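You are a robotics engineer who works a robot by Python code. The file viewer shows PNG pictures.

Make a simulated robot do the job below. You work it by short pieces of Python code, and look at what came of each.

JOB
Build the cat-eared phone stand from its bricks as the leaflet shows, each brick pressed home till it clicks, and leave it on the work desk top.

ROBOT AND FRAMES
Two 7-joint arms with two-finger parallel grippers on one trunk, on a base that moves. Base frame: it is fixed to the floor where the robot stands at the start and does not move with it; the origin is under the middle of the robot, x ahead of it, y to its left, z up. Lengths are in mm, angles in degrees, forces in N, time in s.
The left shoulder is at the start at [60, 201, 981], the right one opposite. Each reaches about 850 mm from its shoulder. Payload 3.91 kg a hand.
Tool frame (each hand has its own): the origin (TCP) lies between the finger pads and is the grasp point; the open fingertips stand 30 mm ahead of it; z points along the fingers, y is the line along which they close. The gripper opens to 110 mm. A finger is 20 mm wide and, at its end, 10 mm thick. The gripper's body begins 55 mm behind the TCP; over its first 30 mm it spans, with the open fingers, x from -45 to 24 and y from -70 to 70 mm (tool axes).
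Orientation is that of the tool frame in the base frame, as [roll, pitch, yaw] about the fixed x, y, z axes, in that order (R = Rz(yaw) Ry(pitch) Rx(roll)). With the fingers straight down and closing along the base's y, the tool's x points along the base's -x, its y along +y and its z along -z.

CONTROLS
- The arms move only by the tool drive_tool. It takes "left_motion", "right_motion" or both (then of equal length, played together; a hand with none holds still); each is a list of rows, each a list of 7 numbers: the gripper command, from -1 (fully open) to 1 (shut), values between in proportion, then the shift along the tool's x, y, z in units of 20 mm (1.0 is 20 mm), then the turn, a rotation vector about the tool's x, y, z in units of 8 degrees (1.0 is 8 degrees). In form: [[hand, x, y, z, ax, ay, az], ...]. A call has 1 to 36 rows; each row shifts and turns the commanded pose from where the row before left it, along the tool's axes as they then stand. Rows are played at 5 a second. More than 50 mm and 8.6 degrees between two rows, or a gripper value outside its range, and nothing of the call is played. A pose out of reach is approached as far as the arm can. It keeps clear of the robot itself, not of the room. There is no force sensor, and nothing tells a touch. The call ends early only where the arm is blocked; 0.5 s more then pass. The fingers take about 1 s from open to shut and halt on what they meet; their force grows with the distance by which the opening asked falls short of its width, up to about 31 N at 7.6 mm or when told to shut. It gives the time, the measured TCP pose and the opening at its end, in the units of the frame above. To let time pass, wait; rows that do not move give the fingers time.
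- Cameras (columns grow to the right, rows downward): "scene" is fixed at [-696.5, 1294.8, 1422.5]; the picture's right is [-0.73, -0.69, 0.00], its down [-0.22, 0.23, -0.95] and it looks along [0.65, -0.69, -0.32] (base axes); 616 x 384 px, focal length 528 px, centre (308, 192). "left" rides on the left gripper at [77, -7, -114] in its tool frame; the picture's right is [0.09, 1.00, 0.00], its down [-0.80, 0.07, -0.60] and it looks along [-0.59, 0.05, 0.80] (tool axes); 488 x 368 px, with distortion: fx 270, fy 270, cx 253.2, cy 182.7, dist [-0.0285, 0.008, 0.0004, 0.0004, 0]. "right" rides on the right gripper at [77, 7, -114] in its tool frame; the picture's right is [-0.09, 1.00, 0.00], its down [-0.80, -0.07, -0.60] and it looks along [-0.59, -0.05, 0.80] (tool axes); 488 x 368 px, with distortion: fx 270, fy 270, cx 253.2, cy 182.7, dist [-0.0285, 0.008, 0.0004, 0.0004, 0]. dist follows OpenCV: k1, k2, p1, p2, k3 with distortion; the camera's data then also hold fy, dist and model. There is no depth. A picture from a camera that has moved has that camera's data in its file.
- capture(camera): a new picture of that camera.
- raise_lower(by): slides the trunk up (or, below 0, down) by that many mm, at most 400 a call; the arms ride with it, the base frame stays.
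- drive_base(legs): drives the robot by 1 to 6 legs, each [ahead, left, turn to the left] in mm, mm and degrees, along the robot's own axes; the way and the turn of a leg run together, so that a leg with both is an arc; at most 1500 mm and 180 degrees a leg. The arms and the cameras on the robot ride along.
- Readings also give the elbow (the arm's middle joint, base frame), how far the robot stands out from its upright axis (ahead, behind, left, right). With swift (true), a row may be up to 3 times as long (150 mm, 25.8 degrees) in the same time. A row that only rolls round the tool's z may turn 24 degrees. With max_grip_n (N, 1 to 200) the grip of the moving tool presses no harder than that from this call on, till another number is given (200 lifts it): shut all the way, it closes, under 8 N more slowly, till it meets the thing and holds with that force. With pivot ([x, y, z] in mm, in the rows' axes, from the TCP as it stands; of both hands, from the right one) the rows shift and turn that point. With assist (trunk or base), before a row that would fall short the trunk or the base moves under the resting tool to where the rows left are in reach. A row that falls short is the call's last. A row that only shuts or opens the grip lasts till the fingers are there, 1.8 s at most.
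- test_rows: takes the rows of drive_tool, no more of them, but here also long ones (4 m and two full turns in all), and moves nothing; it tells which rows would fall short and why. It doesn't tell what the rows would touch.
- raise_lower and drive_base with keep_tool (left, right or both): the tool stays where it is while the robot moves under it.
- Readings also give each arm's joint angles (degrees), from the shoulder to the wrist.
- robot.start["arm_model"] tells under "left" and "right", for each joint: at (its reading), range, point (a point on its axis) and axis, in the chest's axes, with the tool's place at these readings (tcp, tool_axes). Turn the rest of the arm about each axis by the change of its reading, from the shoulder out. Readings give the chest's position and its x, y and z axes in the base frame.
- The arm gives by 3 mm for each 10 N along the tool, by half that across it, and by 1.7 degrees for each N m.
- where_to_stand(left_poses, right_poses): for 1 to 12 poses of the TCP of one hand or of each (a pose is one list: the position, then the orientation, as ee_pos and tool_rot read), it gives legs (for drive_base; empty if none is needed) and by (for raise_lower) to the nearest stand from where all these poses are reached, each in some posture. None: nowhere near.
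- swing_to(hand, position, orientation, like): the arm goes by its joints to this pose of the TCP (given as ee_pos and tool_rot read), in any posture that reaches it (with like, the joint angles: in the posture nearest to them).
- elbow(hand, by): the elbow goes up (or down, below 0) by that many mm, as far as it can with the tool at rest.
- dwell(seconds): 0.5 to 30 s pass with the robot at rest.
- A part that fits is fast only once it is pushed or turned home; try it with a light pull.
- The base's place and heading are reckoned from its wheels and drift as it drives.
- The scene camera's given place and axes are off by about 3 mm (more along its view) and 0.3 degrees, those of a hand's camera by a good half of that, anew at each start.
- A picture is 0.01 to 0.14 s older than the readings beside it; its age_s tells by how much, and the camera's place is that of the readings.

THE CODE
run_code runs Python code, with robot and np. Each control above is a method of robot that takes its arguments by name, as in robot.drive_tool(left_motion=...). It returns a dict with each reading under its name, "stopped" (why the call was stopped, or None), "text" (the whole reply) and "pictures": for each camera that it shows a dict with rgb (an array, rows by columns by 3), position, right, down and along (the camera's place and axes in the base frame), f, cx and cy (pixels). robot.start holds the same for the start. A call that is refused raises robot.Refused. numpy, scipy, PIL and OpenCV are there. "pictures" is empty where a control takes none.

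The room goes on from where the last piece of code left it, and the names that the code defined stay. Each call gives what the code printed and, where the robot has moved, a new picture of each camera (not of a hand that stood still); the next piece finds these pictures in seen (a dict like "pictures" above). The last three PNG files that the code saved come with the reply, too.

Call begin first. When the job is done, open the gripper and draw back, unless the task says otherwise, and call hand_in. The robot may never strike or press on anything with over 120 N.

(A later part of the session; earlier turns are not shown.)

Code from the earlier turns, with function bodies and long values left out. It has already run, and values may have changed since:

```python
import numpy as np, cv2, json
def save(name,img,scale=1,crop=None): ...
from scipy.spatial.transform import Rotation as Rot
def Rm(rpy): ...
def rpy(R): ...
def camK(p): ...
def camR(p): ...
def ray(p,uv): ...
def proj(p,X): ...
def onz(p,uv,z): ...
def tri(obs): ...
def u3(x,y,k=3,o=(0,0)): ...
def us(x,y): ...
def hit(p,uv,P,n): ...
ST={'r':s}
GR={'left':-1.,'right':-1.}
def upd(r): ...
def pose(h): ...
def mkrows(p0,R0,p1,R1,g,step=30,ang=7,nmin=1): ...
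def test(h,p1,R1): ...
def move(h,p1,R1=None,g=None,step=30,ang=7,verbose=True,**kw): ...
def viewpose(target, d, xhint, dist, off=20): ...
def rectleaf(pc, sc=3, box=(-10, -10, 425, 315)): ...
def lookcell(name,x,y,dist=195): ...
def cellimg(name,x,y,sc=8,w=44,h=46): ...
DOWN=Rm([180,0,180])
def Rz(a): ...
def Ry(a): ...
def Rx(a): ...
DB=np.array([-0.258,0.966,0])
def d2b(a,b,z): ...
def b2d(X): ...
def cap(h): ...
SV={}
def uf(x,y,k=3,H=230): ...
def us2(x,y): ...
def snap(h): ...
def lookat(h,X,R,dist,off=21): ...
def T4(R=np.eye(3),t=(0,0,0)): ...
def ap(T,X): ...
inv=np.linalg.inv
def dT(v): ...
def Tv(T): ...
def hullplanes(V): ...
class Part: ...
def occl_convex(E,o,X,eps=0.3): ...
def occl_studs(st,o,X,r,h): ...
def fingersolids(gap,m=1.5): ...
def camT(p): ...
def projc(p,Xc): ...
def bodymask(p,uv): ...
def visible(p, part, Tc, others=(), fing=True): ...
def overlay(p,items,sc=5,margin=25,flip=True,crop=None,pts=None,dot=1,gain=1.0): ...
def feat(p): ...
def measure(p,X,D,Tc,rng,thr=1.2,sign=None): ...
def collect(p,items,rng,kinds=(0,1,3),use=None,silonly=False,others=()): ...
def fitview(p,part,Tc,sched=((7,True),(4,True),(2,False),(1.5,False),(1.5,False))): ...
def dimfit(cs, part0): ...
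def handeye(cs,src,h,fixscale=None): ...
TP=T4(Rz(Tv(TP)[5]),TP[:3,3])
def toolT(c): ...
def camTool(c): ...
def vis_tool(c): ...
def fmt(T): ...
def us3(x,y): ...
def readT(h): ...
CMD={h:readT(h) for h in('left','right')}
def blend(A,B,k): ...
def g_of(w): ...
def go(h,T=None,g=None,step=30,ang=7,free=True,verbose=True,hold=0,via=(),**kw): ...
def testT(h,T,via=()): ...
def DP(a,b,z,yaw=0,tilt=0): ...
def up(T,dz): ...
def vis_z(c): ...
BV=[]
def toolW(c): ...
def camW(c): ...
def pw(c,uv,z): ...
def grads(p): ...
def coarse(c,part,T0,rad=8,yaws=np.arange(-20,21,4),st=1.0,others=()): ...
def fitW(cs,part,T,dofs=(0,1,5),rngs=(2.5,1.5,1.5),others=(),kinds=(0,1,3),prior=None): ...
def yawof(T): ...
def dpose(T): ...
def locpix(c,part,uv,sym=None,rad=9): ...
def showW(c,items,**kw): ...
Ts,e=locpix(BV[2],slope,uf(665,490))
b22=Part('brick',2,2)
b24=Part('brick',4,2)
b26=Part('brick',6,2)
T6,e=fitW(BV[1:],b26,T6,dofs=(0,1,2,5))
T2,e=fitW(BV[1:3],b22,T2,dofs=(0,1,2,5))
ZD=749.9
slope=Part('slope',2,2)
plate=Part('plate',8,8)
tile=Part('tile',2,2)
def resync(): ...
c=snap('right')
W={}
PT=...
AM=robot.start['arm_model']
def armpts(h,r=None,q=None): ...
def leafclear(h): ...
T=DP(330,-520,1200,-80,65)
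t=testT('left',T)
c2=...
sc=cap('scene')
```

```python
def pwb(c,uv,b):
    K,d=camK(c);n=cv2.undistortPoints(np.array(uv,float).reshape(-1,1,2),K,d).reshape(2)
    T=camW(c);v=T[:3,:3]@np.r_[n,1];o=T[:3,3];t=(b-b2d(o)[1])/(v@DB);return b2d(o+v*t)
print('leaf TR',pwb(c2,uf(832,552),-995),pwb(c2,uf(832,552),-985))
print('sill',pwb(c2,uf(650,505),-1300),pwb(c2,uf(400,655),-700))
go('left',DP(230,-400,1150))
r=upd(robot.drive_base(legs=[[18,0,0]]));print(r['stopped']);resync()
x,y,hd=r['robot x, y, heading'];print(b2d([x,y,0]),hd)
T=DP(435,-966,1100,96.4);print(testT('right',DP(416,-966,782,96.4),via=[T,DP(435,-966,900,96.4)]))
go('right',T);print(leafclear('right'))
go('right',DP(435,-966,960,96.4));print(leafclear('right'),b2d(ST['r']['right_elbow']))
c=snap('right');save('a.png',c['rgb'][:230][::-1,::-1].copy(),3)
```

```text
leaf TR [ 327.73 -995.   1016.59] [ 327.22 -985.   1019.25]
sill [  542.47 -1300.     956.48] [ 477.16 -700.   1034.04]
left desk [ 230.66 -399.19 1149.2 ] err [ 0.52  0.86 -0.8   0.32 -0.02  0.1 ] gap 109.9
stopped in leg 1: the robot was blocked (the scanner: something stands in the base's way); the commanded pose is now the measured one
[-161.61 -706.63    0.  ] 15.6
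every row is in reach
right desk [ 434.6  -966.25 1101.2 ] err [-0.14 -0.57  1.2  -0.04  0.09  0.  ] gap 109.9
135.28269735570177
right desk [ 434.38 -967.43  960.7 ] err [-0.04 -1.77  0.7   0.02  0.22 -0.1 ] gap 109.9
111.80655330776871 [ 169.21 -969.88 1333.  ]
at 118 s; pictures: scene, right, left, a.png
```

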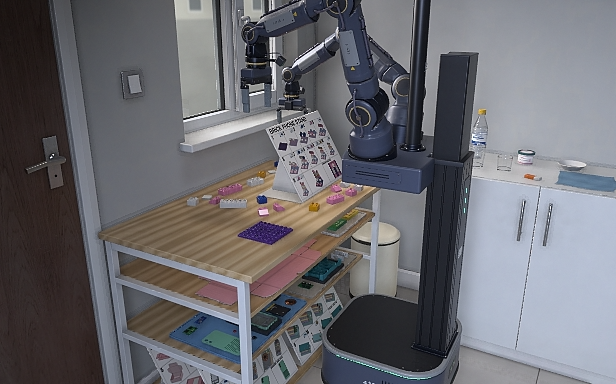

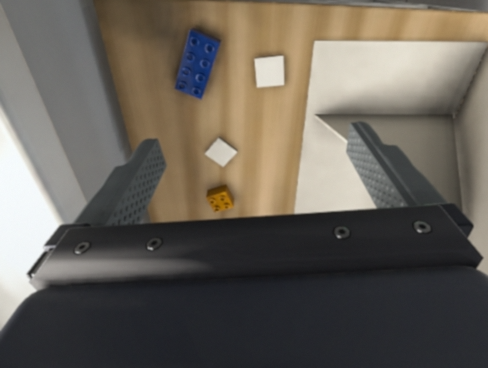

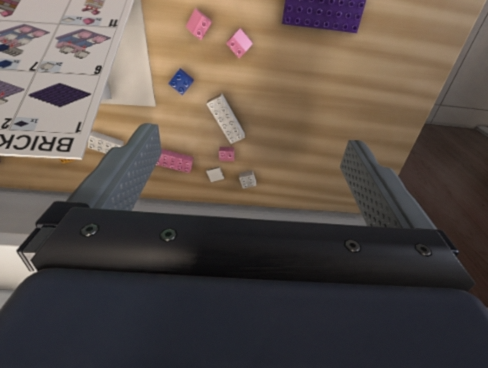

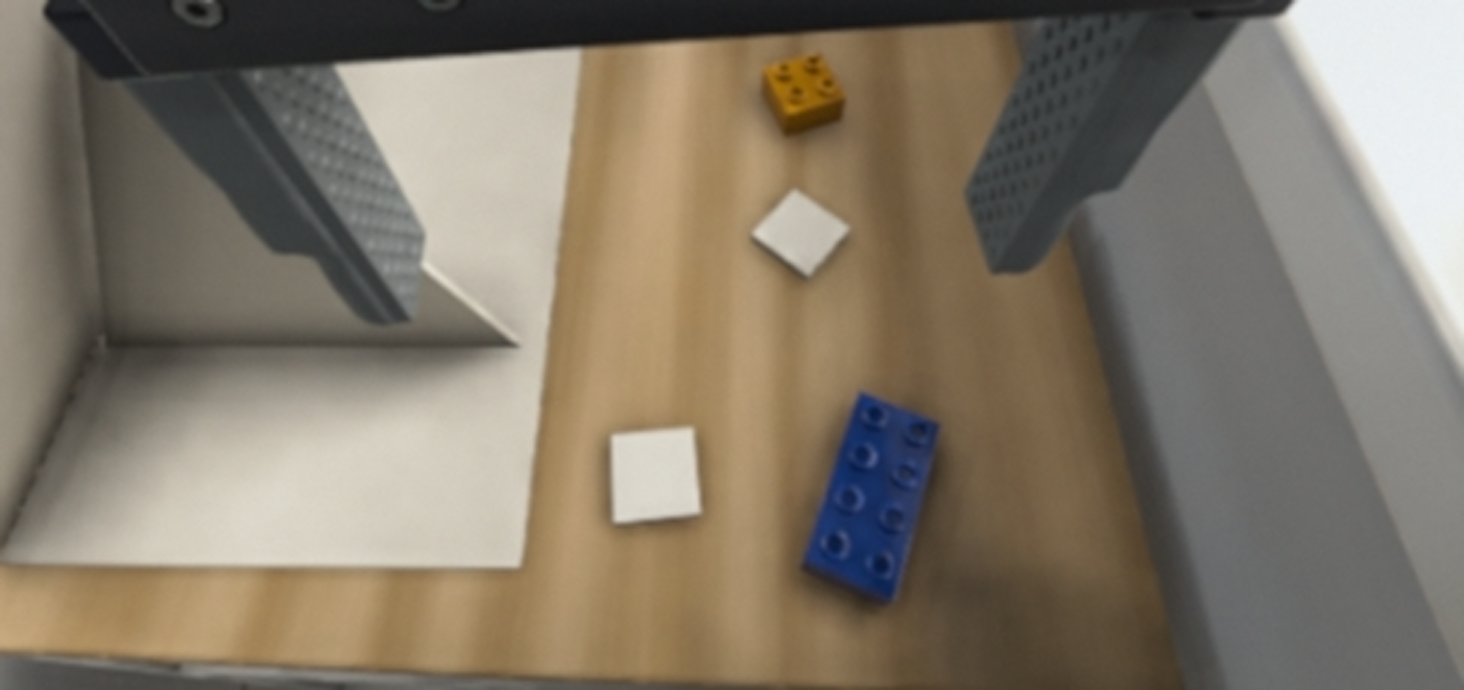

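```python
def leafclear(h):
    P=b2d(armpts(h));top=np.array([[327,b,1020] for b in np.linspace(-1000,-570,87)])
    S_=np.vstack([P[i]+(P[j]-P[i])*t for i,j in((1,3),(3,5),(5,7)) for t in np.linspace(0,1,50)])
    return round(float(np.linalg.norm(S_[:,None]-top[None],axis=2).min()),1)
def relocate(h,n,rad=6,yr=8,cs=None):
    c=snap(h)
    T,sc_=coarse(c,PT[n],W[n],rad,np.arange(-yr,yr+.1,2));T,e=fitW([c],PT[n],T)
    print(n,'seen',dpose(T),'shift',dpose(T)-dpose(W[n]),'res',round(e,2),'score',round(sc_,1));W[n]=T
    return c
def graspT(Tp,yaw,ztip,tilt=0,dx=0):
    # yaw: wanted tool yaw in the desk frame, snapped to the part's axes
    py=yawof(Tp)-15;y=py+90*np.round((yaw-py)/90)
    R=Rz(15+y)@Ry(-tilt)@DOWN
    tip=Tp[:3,3]+[0,0,ztip+10*abs(np.sin(np.radians(tilt)))]+Rz(15+y)@[dx,0,0]
    return T4(R,tip-R@[0,0,29.9])
go('right',DP(430,-966,850,96.4),g=g_of(70));print(leafclear('right'))
c=relocate('right','tileC');ci=c
Tg=graspT(W['tileC'],96,0.8)
go('right',up(Tg,35),g=g_of(50));print(leafclear('right'))
c=relocate('right','tileC')
save('a.png',showW(c,[(tile,W['tileC'])],sc=6,margin=40))
```

```text
right desk [ 429.99 -966.05  847.5 ] err [ 0.19 -0.28 -2.5   0.41  0.05 -0.2 ] gap 69.7
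95.0
tileC seen [ 416.14 -964.49  749.9     6.16] shift [-0.32  1.41  0.   -0.24] res 0.22 score 6.9
right desk [ 415.09 -963.73  815.9 ] err [-1.22  0.46  0.3  -0.11 -0.26  0.14] gap 49.9
66.6
tileC seen [ 415.88 -963.85  749.9     6.26] shift [-0.26  0.64  0.    0.1 ] res 0.23 score 6.2
at 121 s; pictures: scene, right, a.png
```

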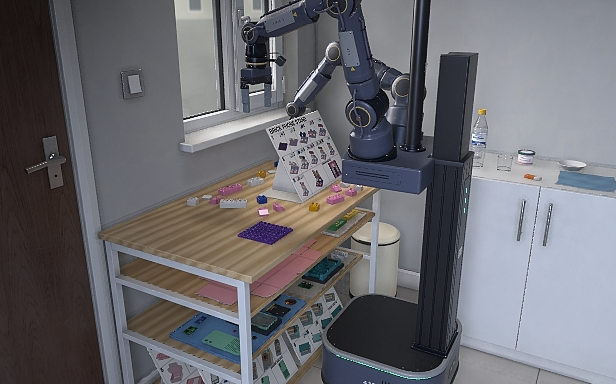

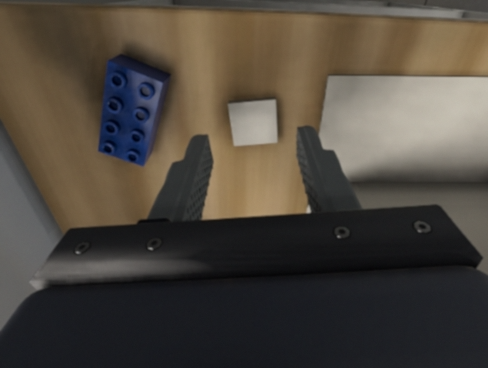

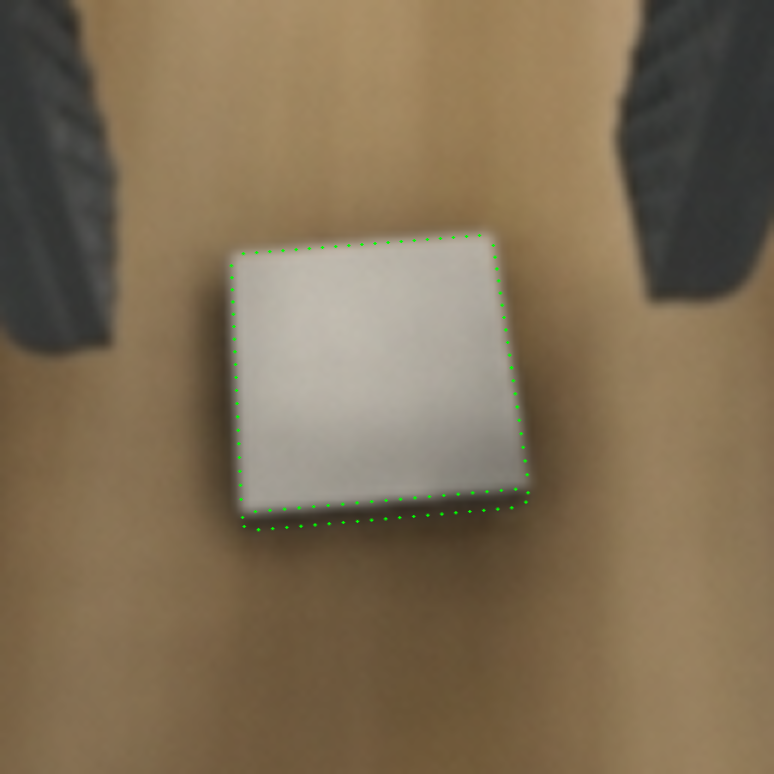

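```python
go('right',DP(450,-964,822,96.3))
go('right',DP(450,-964,822,6.3));print(leafclear('right'))
go('right',DP(440,-964,822,6.3,-10));print(leafclear('right'))
Tg=graspT(W['tileC'],6,0.5,-10)
go('right',up(Tg,25));print(leafclear('right'))
c=relocate('right','tileC')
save('a.png',showW(c,[(tile,W['tileC'])],sc=6,margin=40))
```

```text
right desk [ 448.94 -964.08  823.8 ] err [-0.81 -0.58  1.8  -0.15 -0.17  0.  ] gap 49.9
right desk [ 450.94 -964.72  821.4 ] err [ 1.29 -0.68 -0.6  -0.07  0.19 -0.2 ] gap 49.9
89.1
right desk [ 440.05 -964.81  823.2 ] err [ 0.45 -1.    1.2  -0.09 -0.04  0.32] gap 49.9
93.7
right desk [ 421.12 -961.3   806.6 ] err [-0.43  1.93  0.02 -0.18 -0.07 -0.12] gap 49.9
79.5
tileC seen [ 416.89 -964.31  749.9     6.28] shift [ 1.01 -0.46  0.    0.02] res 0.29 score 6.9
at 126 s; pictures: scene, right, a.png
```

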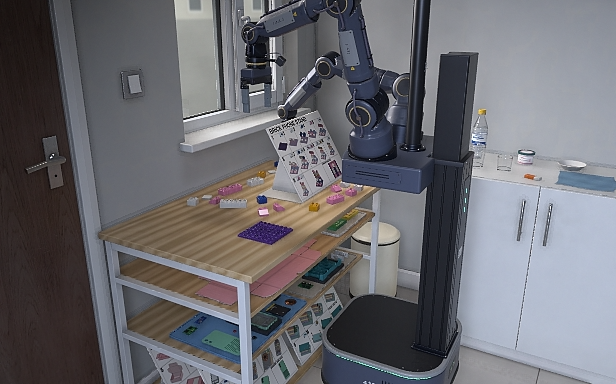

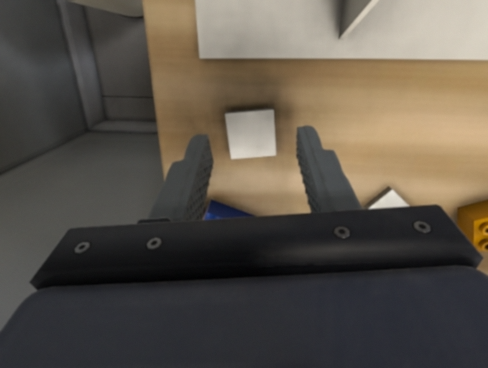

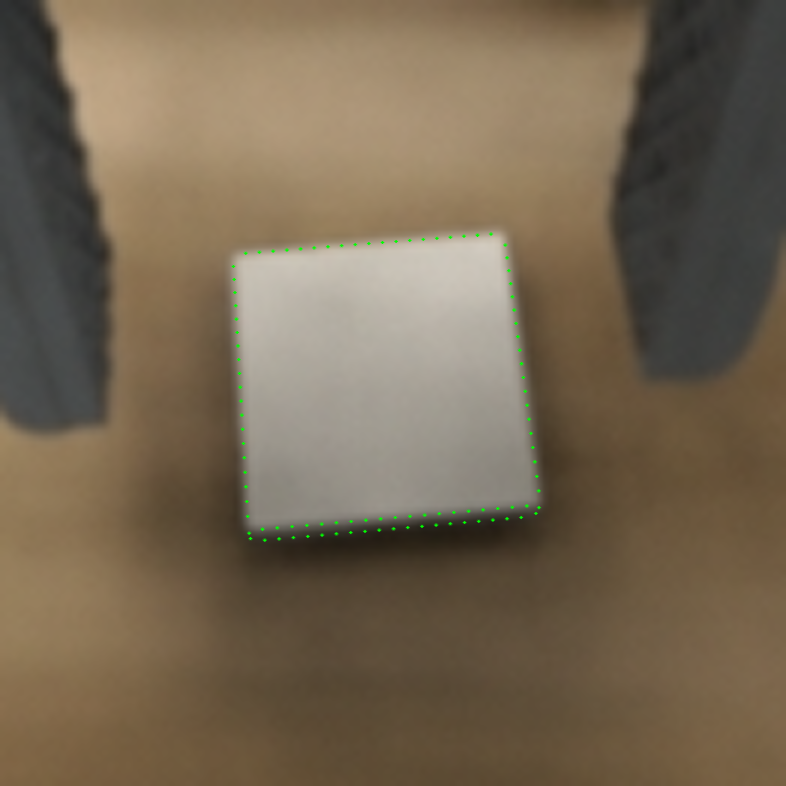

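```python
def grip(h,g,**kw):
    GR[h]=g;r=upd(robot.drive_tool(**{h+'_motion':[[g,0,0,0,0,0,0]]},**kw))
    if r['stopped']:print('STOP',r['stopped'])
    return r[h+'_finger_gap']
HELD={}
def inhand(h,n,T0,dofs=(0,1,2,3,4,5),c=None):
    c=c or snap(h);Tw=toolW(c)
    T,e=fitW([c],PT[n],Tw@T0,dofs=dofs,rngs=(3,2,1.5))
    return inv(Tw)@T,e,c
Tg=graspT(W['tileC'],6,0.5,-10)
go('right',up(Tg,6),step=10,verbose=False);go('right',Tg,step=3,free='hold');print(leafclear('right'))
print('gap',grip('right',1))
HELD['right']=inv(CMD['right'])@W['tileC']
go('right',up(Tg,15),step=5,free='hold')
Th,e,c=inhand('right','tileC',HELD['right'],dofs=(0,1,5));print(Tv(inv(HELD['right'])@Th),e)
save('a.png',showW(c,[(tile,toolW(c)@Th)],sc=6,margin=40))
```

```text
right desk [ 421.45 -963.56  782.6 ] err [-0.63  0.01  1.02 -0.18 -0.07 -0.14] gap 49.9
64.2
gap 30.7
right desk [ 421.49 -963.78  797.2 ] err [-0.53 -0.19  0.62  0.29 -0.21 -0.01] gap 30.7
[-0.14  0.02 -0.    0.   -0.    0.48] 0.321545275379888
at 130 s; pictures: scene, right, a.png
```

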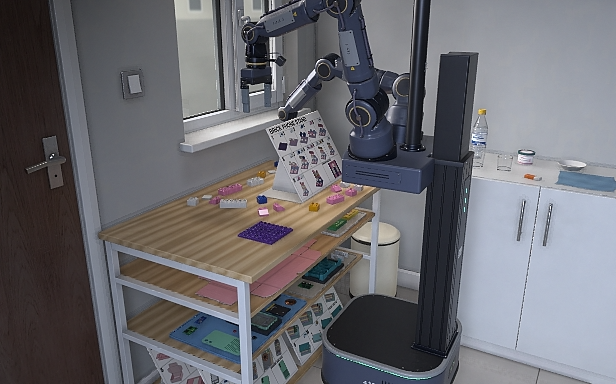

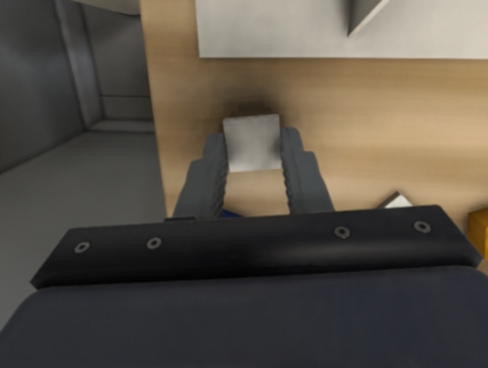

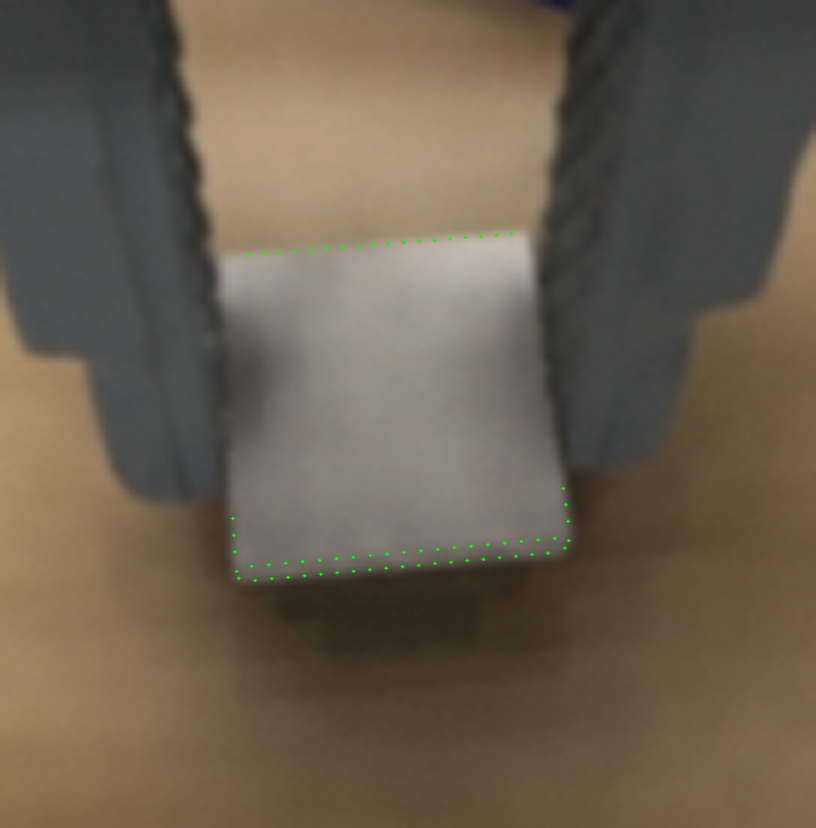

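```python
go('left',DP(130,-130,1050,30))
def path(h,Ts,step=30,**kw):
    t=testT(h,Ts[-1],via=Ts[:-1])
    if 'every row' not in t: raise RuntimeError(t)
    return go(h,Ts[-1],via=Ts[:-1],step=step,**kw)
path('right',[DP(455,-964,835,6,-10),DP(455,-964,1090,6,-10)],step=25)
path('right',[DP(220,-760,1100,6,-10),DP(160,-520,1000,0,-10),DP(145,-425,860,0,-10)],step=30)
print(ST['r']['right_finger_gap'],leafclear('right'))
```

```text
left desk [ 129.08 -128.55 1051.3 ] err [-1.22  1.14  1.3  -0.    0.14  0.1 ] gap 109.9
right desk [ 454.74 -964.07 1090.6 ] err [-0.04 -0.37  0.6   0.29 -0.21  0.27] gap 30.7
right desk [ 144.06 -424.7   859.3 ] err [-0.92 -0.06 -0.7   0.29  0.08  0.25] gap 30.7
30.7 212.0
at 142 s; pictures: scene, right, left
```

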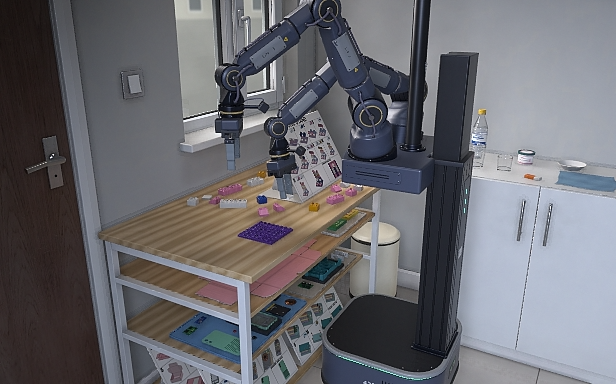

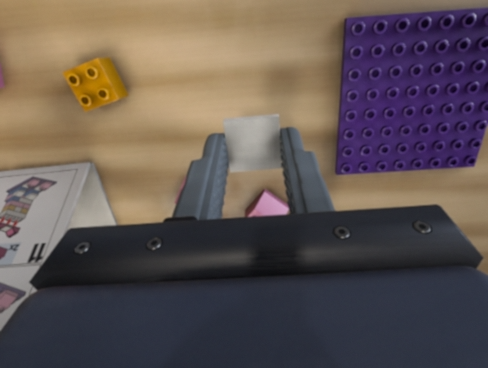

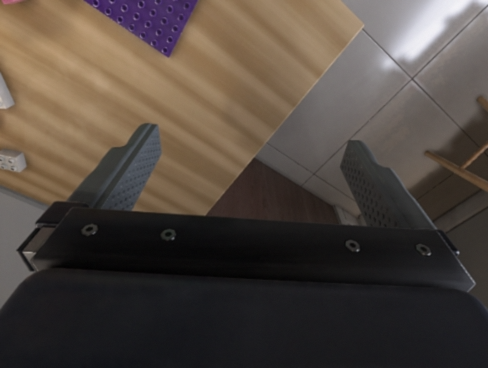

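```python
PT['orangeA']=b22;PT['plate']=plate;W['plate']=TP.copy()
c=relocate('right','plate',rad=8,yr=2)
W['orangeA'],e=locpix(c,b22,(90,84));print(dpose(W['orangeA']),e)
def setdown(h,n,a,b,openw=50,lift=50):
    Tp=CMD[h]@HELD[h];Tp2=T4(Rz(yawof(Tp)),d2b(a,b,ZD))
    Tt=Tp2@inv(HELD[h])
    go(h,up(Tt,10),step=15,verbose=False);go(h,up(Tt,-0.5),step=3,free='hold')
    grip(h,g_of(openw));go(h,up(Tt,lift),step=12,verbose=False)
    W[n]=Tp2;return relocate(h,n)
c=setdown('right','tileC',150,-420)
path('right',[DP(160,-520,1000,0),DP(220,-760,1100,0),DP(455,-860,1100,0),DP(465,-860,1000,-40)],g=g_of(60))
print(leafclear('right'))
Tg=graspT(W['tileB'],-40,0.6);print(testT('right',Tg))
```

```text
plate seen [ 136.99 -288.29  750.2    -0.64] shift [-0.15  3.21  0.    0.03] res 0.26 score 5.8
[ 102.42 -547.99  749.9    13.17] 0.20285561678735292
right desk [ 154.56 -420.26  780.8 ] err [-0.47 -0.53 -0.28  0.29  0.08  0.19] gap 30.7
tileC seen [ 148.41 -419.45  749.9     0.34] shift [-1.55  0.44  0.    0.27] res 0.3 score 6.9
right desk [ 463.79 -860.83 1000.9 ] err [-0.77 -1.31  0.9  -0.05  0.13 -0.3 ] gap 59.7
136.2
every row is in reach
at 153 s; pictures: scene, right
```

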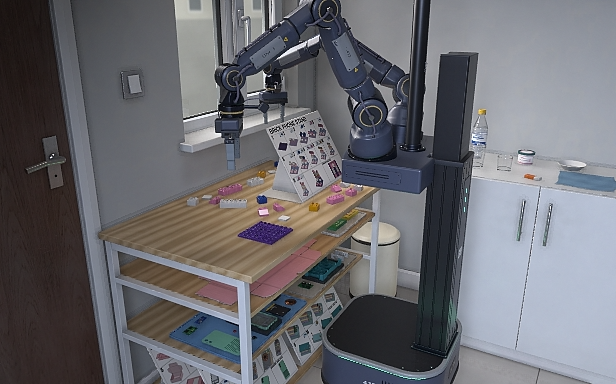

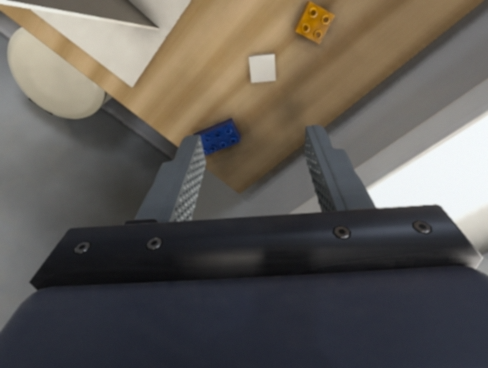

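```python
def pick(h,n,yaw,ztip,tilt=0,openw=50,hover=25,lift=15,dx=0,chk=None):
    Tg=graspT(W[n],yaw,ztip,tilt,dx)
    go(h,up(Tg,hover),g=g_of(openw),step=15,verbose=False)
    c=relocate(h,n);Tg=graspT(W[n],yaw,ztip,tilt,dx)
    if chk: 
        lc=leafclear(h);print('leaf',lc)
        assert lc>chk
    go(h,up(Tg,max(8,min(hover,PT[n].h+8-ztip))),step=10,verbose=False);go(h,Tg,step=4,free='hold')
    gap=grip(h,1);HELD[h]=inv(CMD[h])@W[n]
    go(h,up(Tg,lift),step=5,free='hold',verbose=False)
    Th,e,c=inhand(h,n,HELD[h],dofs=(0,1,5));print('gap',gap,ST['r'][h+'_finger_gap'],'in hand shift',Tv(inv(HELD[h])@Th),round(e,2))
    return c
path('right',[DP(452,-860,980,-40),DP(452,-860,820,-40)],step=20);print(leafclear('right'))
c=relocate('right','tileB')
c=pick('right','tileB',-40,0.6,chk=68)
print(leafclear('right'))
```

```text
right desk [ 450.46 -859.96  820.9 ] err [-1.31 -0.56  0.9  -0.23  0.22 -0.2 ] gap 59.7
85.9
tileB seen [ 475.87 -859.32  749.9   -40.33] shift [-0.89 -0.03  0.   -0.21] res 0.17 score 6.3
tileB seen [ 476.95 -859.6   749.9   -40.15] shift [ 1.09 -0.28  0.    0.17] res 0.23 score 6.0
leaf 80.8
right desk [ 476.57 -861.03  780.4 ] err [-0.   -1.48  0.    0.05 -0.13 -0.05] gap 49.6
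gap 30.4 30.4 in hand shift [ 0.31 -0.03  0.    0.    0.   -0.24] 0.35
73.8
at 160 s; pictures: scene, right
```

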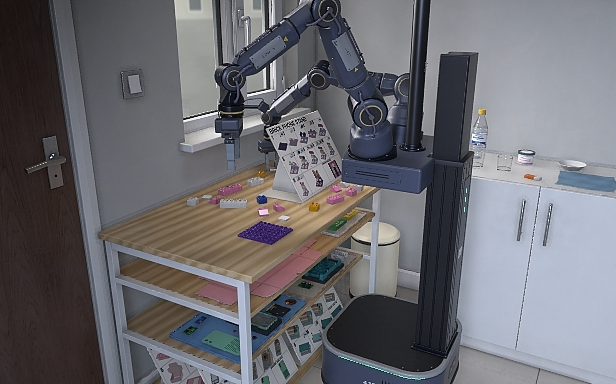

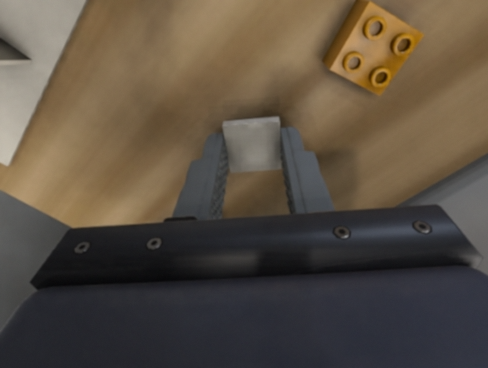

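```python
path('right',[DP(452,-860,815,-40),DP(452,-860,1090,-40)],step=25)
path('right',[DP(220,-740,1100,0),DP(140,-520,1000,0),DP(90,-415,850,0)])
c=setdown('right','tileB',90,-415)
path('right',[DP(140,-520,1000,0),DP(220,-760,1100,0),DP(455,-970,1100,-22),DP(455,-970,1000,-22)],g=g_of(84))
path('right',[DP(455,-970,830,-22)],step=20);print(leafclear('right'))
c=relocate('right','blueB')
Tg=graspT(W['blueB'],-22,6);print(testT('right',Tg))
```

```text
right desk [ 451.54 -860.56 1089.9 ] err [-0.11 -0.86 -0.1  -0.04 -0.09 -0.2 ] gap 30.4
right desk [  88.3  -415.71  849.8 ] err [-1.41 -1.23 -0.2  -0.   -0.    0.  ] gap 30.4
right desk [  88.38 -415.01  779.9 ] err [-1.51 -0.53 -0.   -0.03  0.1  -0.1 ] gap 30.4
tileB seen [  90.05 -414.79  749.9    -0.12] shift [ 0.08  0.1   0.   -0.12] res 0.24 score 6.5
right desk [ 454.28 -970.06  999.3 ] err [-0.49 -0.47 -0.7  -0.07  0.21 -0.2 ] gap 84.0
right desk [ 454.22 -970.66  830.8 ] err [-0.39 -1.07  0.8   0.02  0.2  -0.2 ] gap 84.0
95.0
blueB seen [ 497.38 -972.13  749.9    67.68] shift [0.92 0.71 0.   0.08] res 0.23 score 5.5
every row is in reach
at 184 s; pictures: scene, right
```

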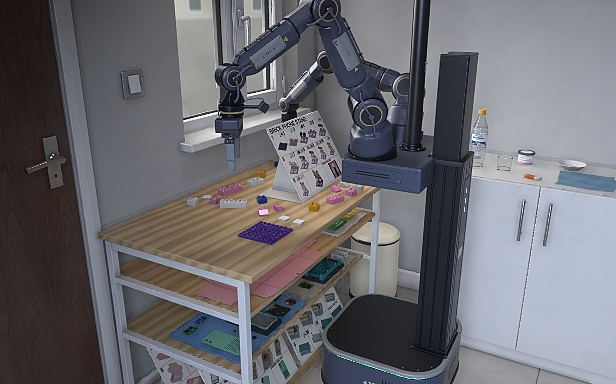

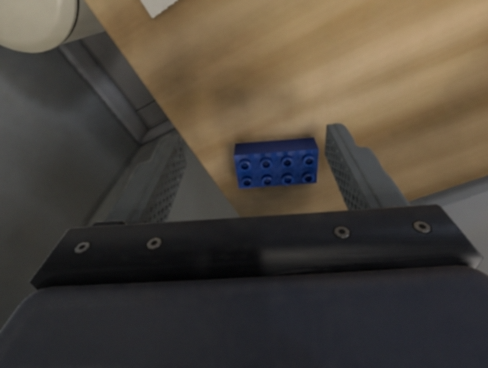

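```python
go('right',DP(458,-965,809,-22.3),step=15)
c=pick('right','blueB',-22,5,openw=82,hover=24,chk=66,lift=20)
path('right',[DP(455,-965,808,-22),DP(455,-965,1100,-22)],step=25)
path('right',[DP(220,-740,1100,20),DP(150,-520,1000,70),DP(88,-478,860,90)])
c=snap('right')
```

```text
right desk [ 457.01 -966.03  808.1 ] err [-0.5  -1.47 -0.9  -0.07  0.21  0.1 ] gap 84.0
blueB seen [ 496.95 -971.65  749.9    67.62] shift [-0.43  0.47  0.   -0.07] res 0.22 score 4.7
leaf 85.8
right desk [ 497.89 -972.6   783.7 ] err [ 1.15 -0.67 -1.1  -0.24 -0.27  0.08] gap 81.7
gap 62.5 62.5 in hand shift [ 0.08  0.63  0.   -0.   -0.   -0.17] 0.23
right desk [ 454.17 -963.09 1098.5 ] err [-1.1   1.4  -1.5  -0.33 -0.26 -0.2 ] gap 62.5
right desk [  87.49 -476.86  856.6 ] err [-0.73  0.84 -3.4  -0.1  -0.03 -0.1 ] gap 62.5
at 200 s; pictures: scene, right
```

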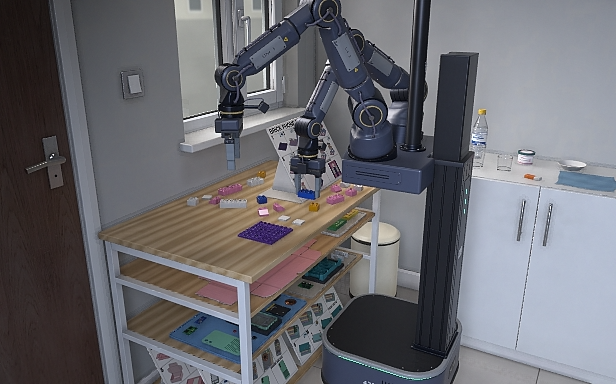

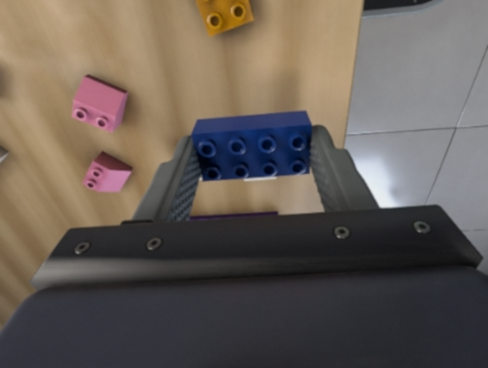

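```python
go('right',DP(85,-475,830,90),step=15)
c=setdown('right','blueB',82,-475,openw=80)
path('right',[DP(150,-520,1000,70),DP(220,-720,1100,21),DP(455,-782,1100,21),DP(455,-782,1000,21)],g=g_of(60))
path('right',[DP(455,-782,812,21)],step=20);print(leafclear('right'))
c=relocate('right','orangeB')
c=pick('right','orangeB',21,5,openw=50,hover=24,chk=66,lift=20)
```

```text
right desk [  85.23 -474.09  829.1 ] err [ 0.04  0.82 -0.9  -0.1  -0.03 -0.2 ] gap 62.5
right desk [  81.1  -474.02  784.5 ] err [-1.06  0.59  0.2   0.24 -0.14 -0.05] gap 62.5
blueB seen [  79.94 -475.31  749.9   179.48] shift [-2.04 -0.45  0.   -0.47] res 0.22 score 6.2
right desk [ 454.98 -781.06  999.9 ] err [-0.09  0.72 -0.1  -0.1  -0.2   0.1 ] gap 59.5
right desk [ 455.67 -780.01  811.7 ] err [ 0.31  1.92 -0.3  -0.1  -0.2   0.1 ] gap 59.5
79.8
orangeB seen [ 479.94 -781.82  749.9    20.35] shift [-0.95  0.51  0.   -0.57] res 0.22 score 5.9
orangeB seen [ 480.51 -781.7   749.9    20.56] shift [0.57 0.13 0.   0.21] res 0.17 score 4.5
leaf 81.2
right desk [ 479.84 -782.11  786.1 ] err [-0.54 -0.58  1.3   0.1   0.2   0.04] gap 50.5
gap 30.6 30.6 in hand shift [ 0.96  0.06  0.   -0.   -0.   -0.37] 0.23
at 219 s; pictures: scene, right
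```

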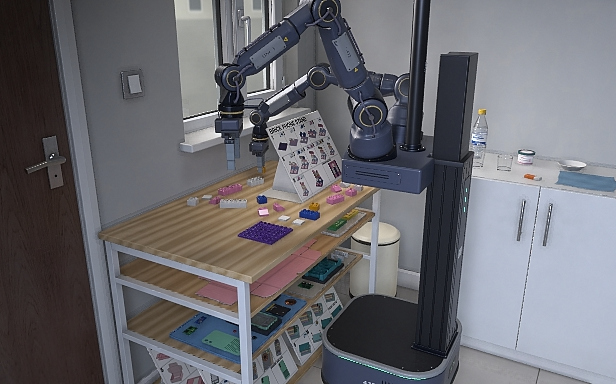

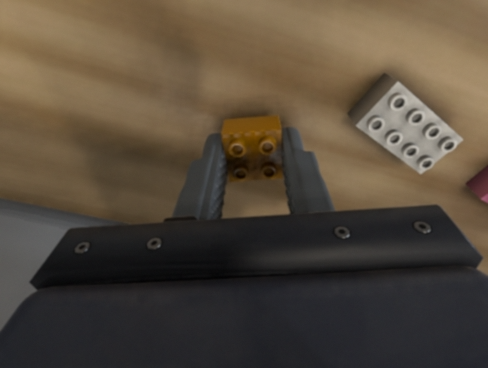

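```python
W['psB'],e=locpix(BV[0],slope,uf(1010,470));print(dpose(W['psB']),e)
W['psA']=Ts;W['w26']=T6;W['b22']=T2
for n in('psA','w26','b22'):W[n][2,3]=ZD
path('right',[DP(455,-782,808,21),DP(455,-782,1100,21)],step=25)
path('right',[DP(220,-700,1100,0),DP(150,-520,1000,0),DP(146,-484,850,0)])
c=relocate('right','psB')
print(b2d(ap(W['psB'],slope.V)).min(0))
c=setdown('right','orangeB',146,-486,openw=46)
path('right',[DP(140,-520,1000,0),DP(130,-800,1120,0),DP(150,-900,1150,0)],g=-1)
```

```text
[ 210.69 -492.7   749.9   -31.57] 0.2332543252460886
right desk [ 454.81 -782.47 1100.3 ] err [ 0.11 -0.68  0.3  -0.15  0.38  0.1 ] gap 30.6
right desk [ 146.72 -483.68  849.2 ] err [ 0.69  0.38 -0.8   0.17  0.15 -0.2 ] gap 30.6
psB seen [ 210.82 -488.98  749.9   -30.58] shift [0.13 3.71 0.   0.99] res 0.33 score 4.2
[ 189.19 -510.62  749.9 ]
right desk [ 146.71 -486.06  785.  ] err [ 0.78  0.01  0.7   0.17  0.15 -0.15] gap 30.6
orangeB seen [ 146.56 -485.64  749.9    -0.12] shift [ 0.6   0.22  0.   -0.07] res 0.15 score 5.3
right desk [ 151.74 -901.98 1149.4 ] err [ 2.3  -1.7  -0.6  -0.03  0.1  -0.3 ] gap 109.6
at 237 s; pictures: scene, right
```

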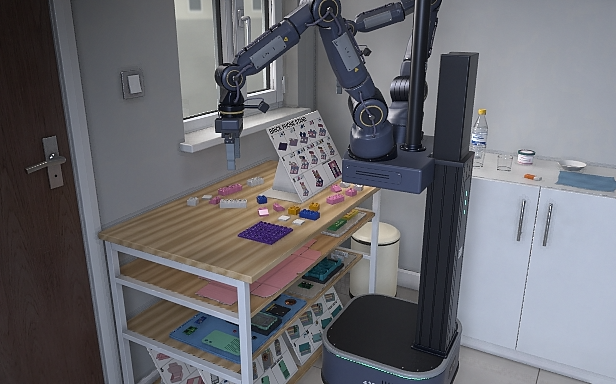

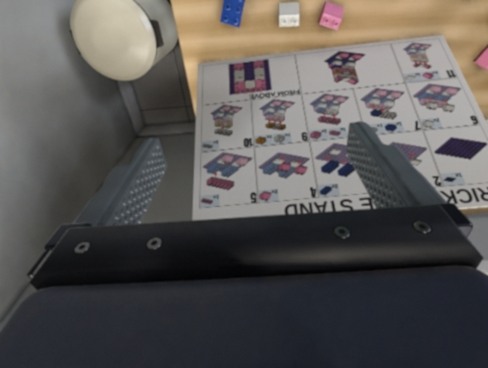

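```python
path('left',[DP(300,-350,1050,0),DP(455,-480,930,0)])
c=snap('left')
for n,(a,b) in dict(p26=(475,-562),tileA=(510,-466),w22=(520,-398),psC=(455,-440)).items():
    u=projc(c,ap(inv(camW(c)),d2b(a,b,765)));print(n,u)
save('a.png',c['rgb'][:230][::-1,::-1].copy(),3)
```

```text
left desk [ 455.43 -479.82  931.6 ] err [ 0.53  0.19  1.6  -0.08  0.29  0.2 ] gap 109.9
p26 [172.61  92.88]
tileA [260.19 131.55]
w22 [316.7  144.57]
psC [291.5   84.97]
at 241 s; pictures: scene, left, a.png
```

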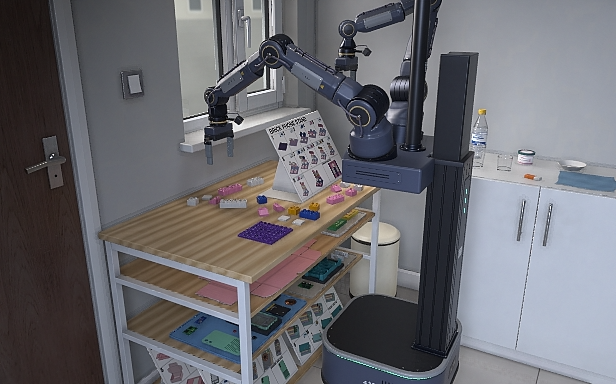

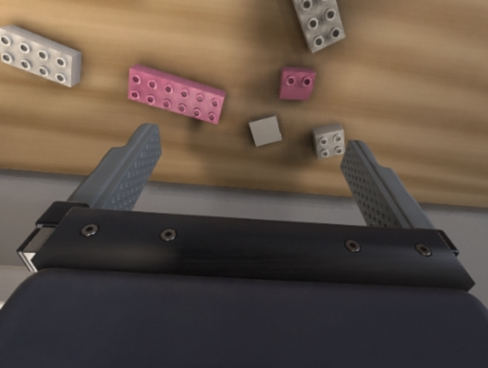

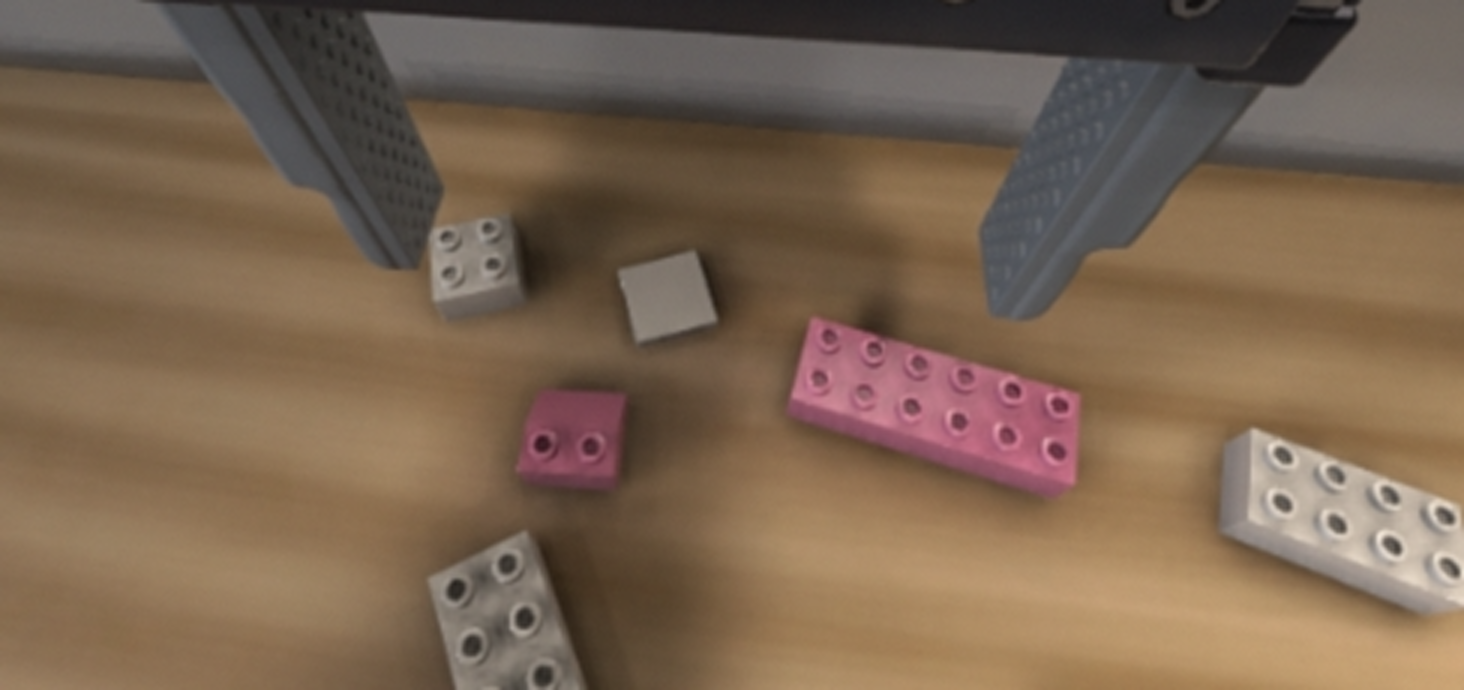

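```python
for n,uv in dict(p26=(938,392),tileA=(668,296),w22=(472,255),psC=(572,432)).items():
    W[n],e=locpix(c,PT[n],uf(*uv));print(n,dpose(W[n]),e)
save('a.png',showW(c,[(PT[n],W[n]) for n in('p26','tileA','w22','psC')],sc=5,margin=8))
path('left',[DP(445,-480,900,72),DP(448,-600,870,72)],g=g_of(55),step=20);print(leafclear('left'))
path('left',[DP(450,-690,850,72)],step=20);print(leafclear('left'))
c=relocate('left','w24')
c=pick('left','w24',72,5,openw=50,hover=24,chk=68,lift=25)
```

```text
p26 [ 477.93 -558.03  749.9    77.61] 0.11316798920736537
tileA [ 513.01 -459.43  749.9    21.72] 0.17391710163350374
w22 [ 515.67 -383.98  749.9    19.96] 0.20877271425898855
psC [ 455.95 -434.72  749.9    92.64] 0.14635319991728718
left desk [ 446.83 -599.23  870.8 ] err [-1.17  0.32  0.8   0.12  0.29 -0.4 ] gap 55.7
117.7
left desk [ 450.24 -690.28  847.5 ] err [ 0.48 -0.36 -2.5   0.01  0.3   0.3 ] gap 55.7
99.5
w24 seen [ 450.45 -689.79  749.9    72.02] shift [-0.33  0.55  0.    0.12] res 0.17 score 5.7
w24 seen [ 451.61 -689.8   749.9    72.04] shift [ 1.16 -0.02  0.    0.02] res 0.22 score 5.1
leaf 71.2
left desk [ 452.56 -689.76  785.4 ] err [ 0.9   0.29  0.6  -0.09  0.1   0.16] gap 50.6
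gap 30.7 30.7 in hand shift [-0.56 -0.31  0.    0.    0.    0.5 ] 0.29
at 253 s; pictures: scene, left, a.png
```

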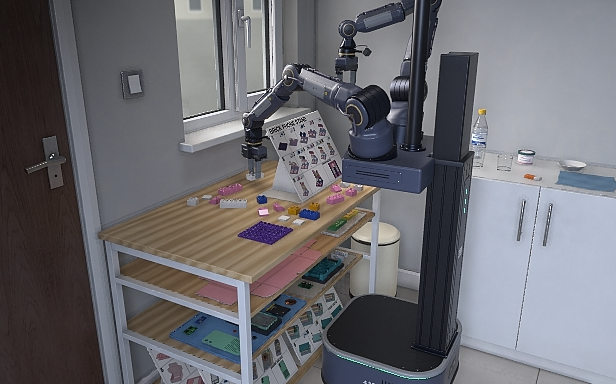

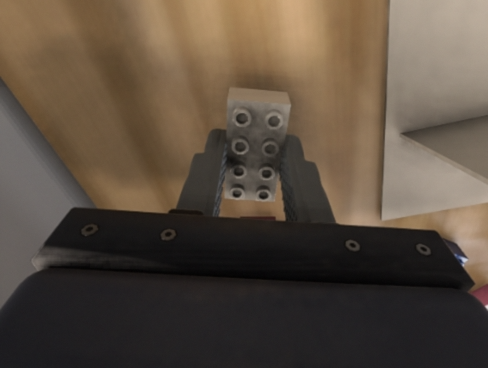

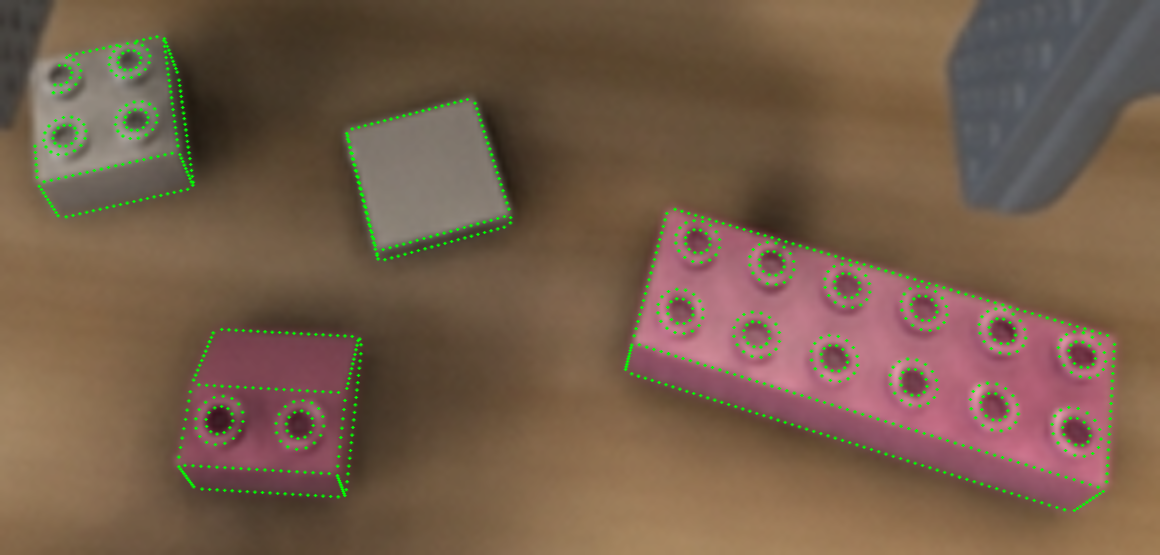

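```python
path('left',[DP(450,-690,850,72),DP(448,-480,860,72),DP(360,-330,850,0)],step=25)
c=setdown('left','w24',350,-335,openw=46)
path('left',[DP(400,-450,860,40),DP(450,-555,830,77.6)],step=25)
path('left',[DP(452,-557,809,77.6)],step=15)
c=pick('left','p26',77,5,openw=48,hover=24,chk=66,lift=24)
path('left',[DP(455,-557,812,77.6),DP(450,-555,850,77.6),DP(430,-450,860,60),DP(350,-250,850,0)],step=25)
c=setdown('left','p26',350,-255,openw=46)
```

```text
left desk [ 360.81 -330.36  850.1 ] err [ 1.   -0.2   0.1  -0.07 -0.12  0.1 ] gap 30.7
left desk [ 349.12 -335.    785.9 ] err [-0.73 -0.29  1.6  -0.12  0.07  0.08] gap 30.7
w24 seen [ 349.57 -334.64  749.9     0.01] shift [-0.33  0.26  0.   -0.02] res 0.17 score 6.1
left desk [ 448.36 -556.27  830.  ] err [-1.09 -1.77  0.    0.02 -0.4  -0.2 ] gap 46.4
left desk [ 452.02 -556.94  809.  ] err [ 0.16 -0.05  0.    0.1  -0.1  -0.2 ] gap 46.4
p26 seen [ 476.95 -556.45  749.9    77.75] shift [-0.98  1.58  0.    0.14] res 0.32 score 5.2
leaf 83.8
left desk [ 476.64 -556.58  785.3 ] err [-0.27 -0.2   0.5   0.08  0.4   0.05] gap 48.3
gap 30.4 30.4 in hand shift [-1.12 -0.26 -0.   -0.   -0.    0.21] 0.29
left desk [ 349.75 -248.55  850.4 ] err [-0.5   1.3   0.4   0.1  -0.39 -0.1 ] gap 30.4
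left desk [ 350.21 -254.98  786.3 ] err [ 0.31  0.03  2.    0.1  -0.39 -0.07] gap 30.4
p26 seen [ 349.02 -255.48  749.9     0.2 ] shift [-0.88 -0.55  0.    0.22] res 0.18 score 5.8
at 282 s; pictures: scene, left
```

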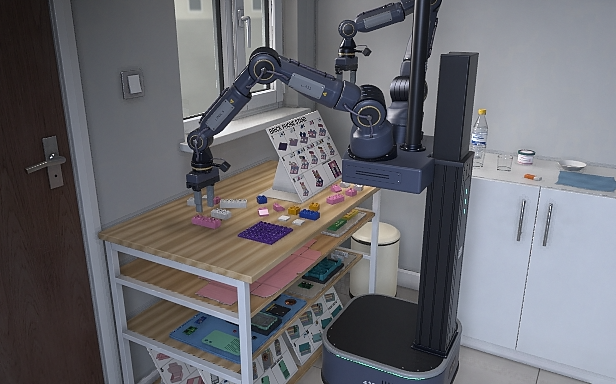

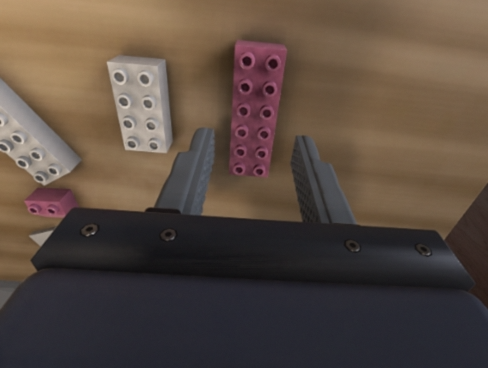

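```python
path('left',[DP(450,-430,850,2.6)],step=25)
c=pick('left','psC',2,4,openw=48,hover=28,lift=25)
path('left',[DP(450,-430,845,2.6),DP(350,-180,845,0)],step=25)
c=setdown('left','psC',350,-180,openw=46)
Tg=graspT(W['tileA'],22,0.5,5)
path('left',[DP(440,-440,850,21.7,5),DP(470,-459,806,21.7,5)],step=25)
print(testT('left',Tg))
c=pick('left','tileA',22,0.5,tilt=5,openw=48,hover=22,lift=18)
```

```text
left desk [ 450.11 -429.24  849.3 ] err [ 0.06  0.68 -0.7   0.32 -0.    0.1 ] gap 46.4
psC seen [ 455.63 -434.64  749.9    92.45] shift [-0.32  0.08  0.   -0.19] res 0.19 score 4.0
left desk [ 456.13 -434.99  782.7 ] err [ 0.57 -0.21 -1.1  -0.09  0.29  0.05] gap 48.4
gap 30.8 30.8 in hand shift [-0.11 -0.94  0.   -0.    0.    0.5 ] 0.21
left desk [ 350.97 -180.05  845.9 ] err [ 1.06  0.18  0.9  -0.12  0.07 -0.2 ] gap 30.8
left desk [ 350.27 -179.97  782.8 ] err [ 0.36  0.08 -0.5  -0.12  0.07 -0.15] gap 30.8
psC seen [ 350.1  -179.95  749.9    89.92] shift [ 0.2   0.    0.   -0.03] res 0.19 score 4.5
left desk [ 471.05 -457.39  806.4 ] err [ 0.76  1.73  0.4  -0.1   0.3   0.11] gap 46.0
every row is in reach
tileA seen [ 512.89 -460.03  749.9    21.23] shift [-0.13 -0.6   0.   -0.5 ] res 0.25 score 5.2
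left desk [ 510.43 -460.67  780.5 ] err [-0.1   0.29 -0.56  0.3   0.1   0.  ] gap 47.7
gap 30.7 30.7 in hand shift [ 0.28 -0.3   0.   -0.   -0.   -0.18] 0.26
at 309 s; pictures: scene, left
```

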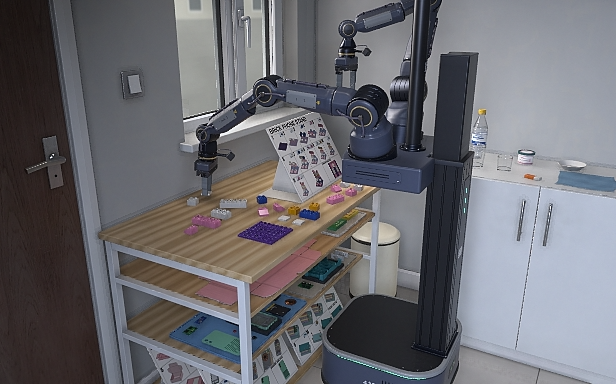

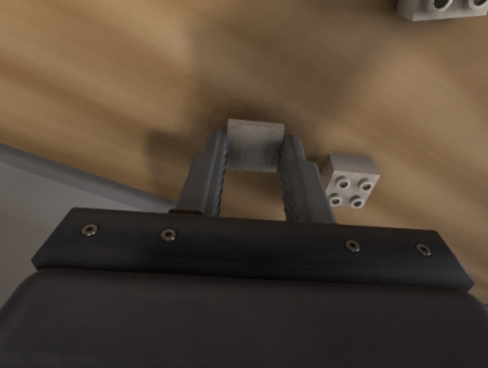

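```python
path('left',[DP(465,-459,803,21.7,5),DP(440,-440,850,21.7,5),DP(265,-330,850,0,5)],step=25)
c=setdown('left','tileA',262,-335,openw=46)
Tg=graspT(W['w22'],20,4,10)
path('left',[DP(440,-384,850,20,10),DP(480,-384,812,20,10)],step=25)
print(testT('left',Tg))
c=pick('left','w22',20,4,tilt=10,openw=48,hover=24,lift=22)
path('left',[DP(465,-384,815,20,10),DP(430,-370,850,20,10),DP(265,-200,850,0,10)],step=25)
c=setdown('left','w22',265,-190,openw=46)
path('left',[DP(200,-380,1020,0)],g=-1)
```

```text
left desk [ 265.85 -328.28  850.3 ] err [ 0.47  1.81  0.3  -0.07 -0.12 -0.31] gap 30.7
left desk [ 258.95 -333.17  780.8 ] err [-0.8   1.59  0.24 -0.07 -0.12 -0.13] gap 30.7
tileA seen [ 262.72 -333.93  749.9    -0.34] shift [ 0.8   0.97  0.   -0.26] res 0.2 score 6.2
left desk [ 480.77 -381.85  811.1 ] err [ 0.35  2.2  -0.9   0.06 -0.08  0.  ] gap 45.5
every row is in reach
w22 seen [ 516.06 -384.73  749.9    19.95] shift [ 0.39 -0.75  0.   -0.01] res 0.31 score 3.8
left desk [ 509.67 -385.64  785.2 ] err [-1.69  0.44  0.12 -0.14  0.03  0.13] gap 47.6
gap 30.6 30.6 in hand shift [ 1.15 -0.23 -0.    0.    0.   -0.24] 0.24
left desk [ 263.96 -199.34  849.7 ] err [-1.09  0.33 -0.3   0.1   0.03 -0.08] gap 30.6
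left desk [ 259.31 -190.03  785.  ] err [-0.39 -0.19  0.42  0.07  0.12 -0.06] gap 30.6
w22 seen [ 264.9  -189.98  749.9    -0.57] shift [-0.02 -0.04  0.   -0.55] res 0.19 score 5.4
left desk [ 200.09 -380.37 1021.1 ] err [ 0.26 -0.42  1.1   0.19  0.05 -0.4 ] gap 109.8
at 336 s; pictures: scene, left
```

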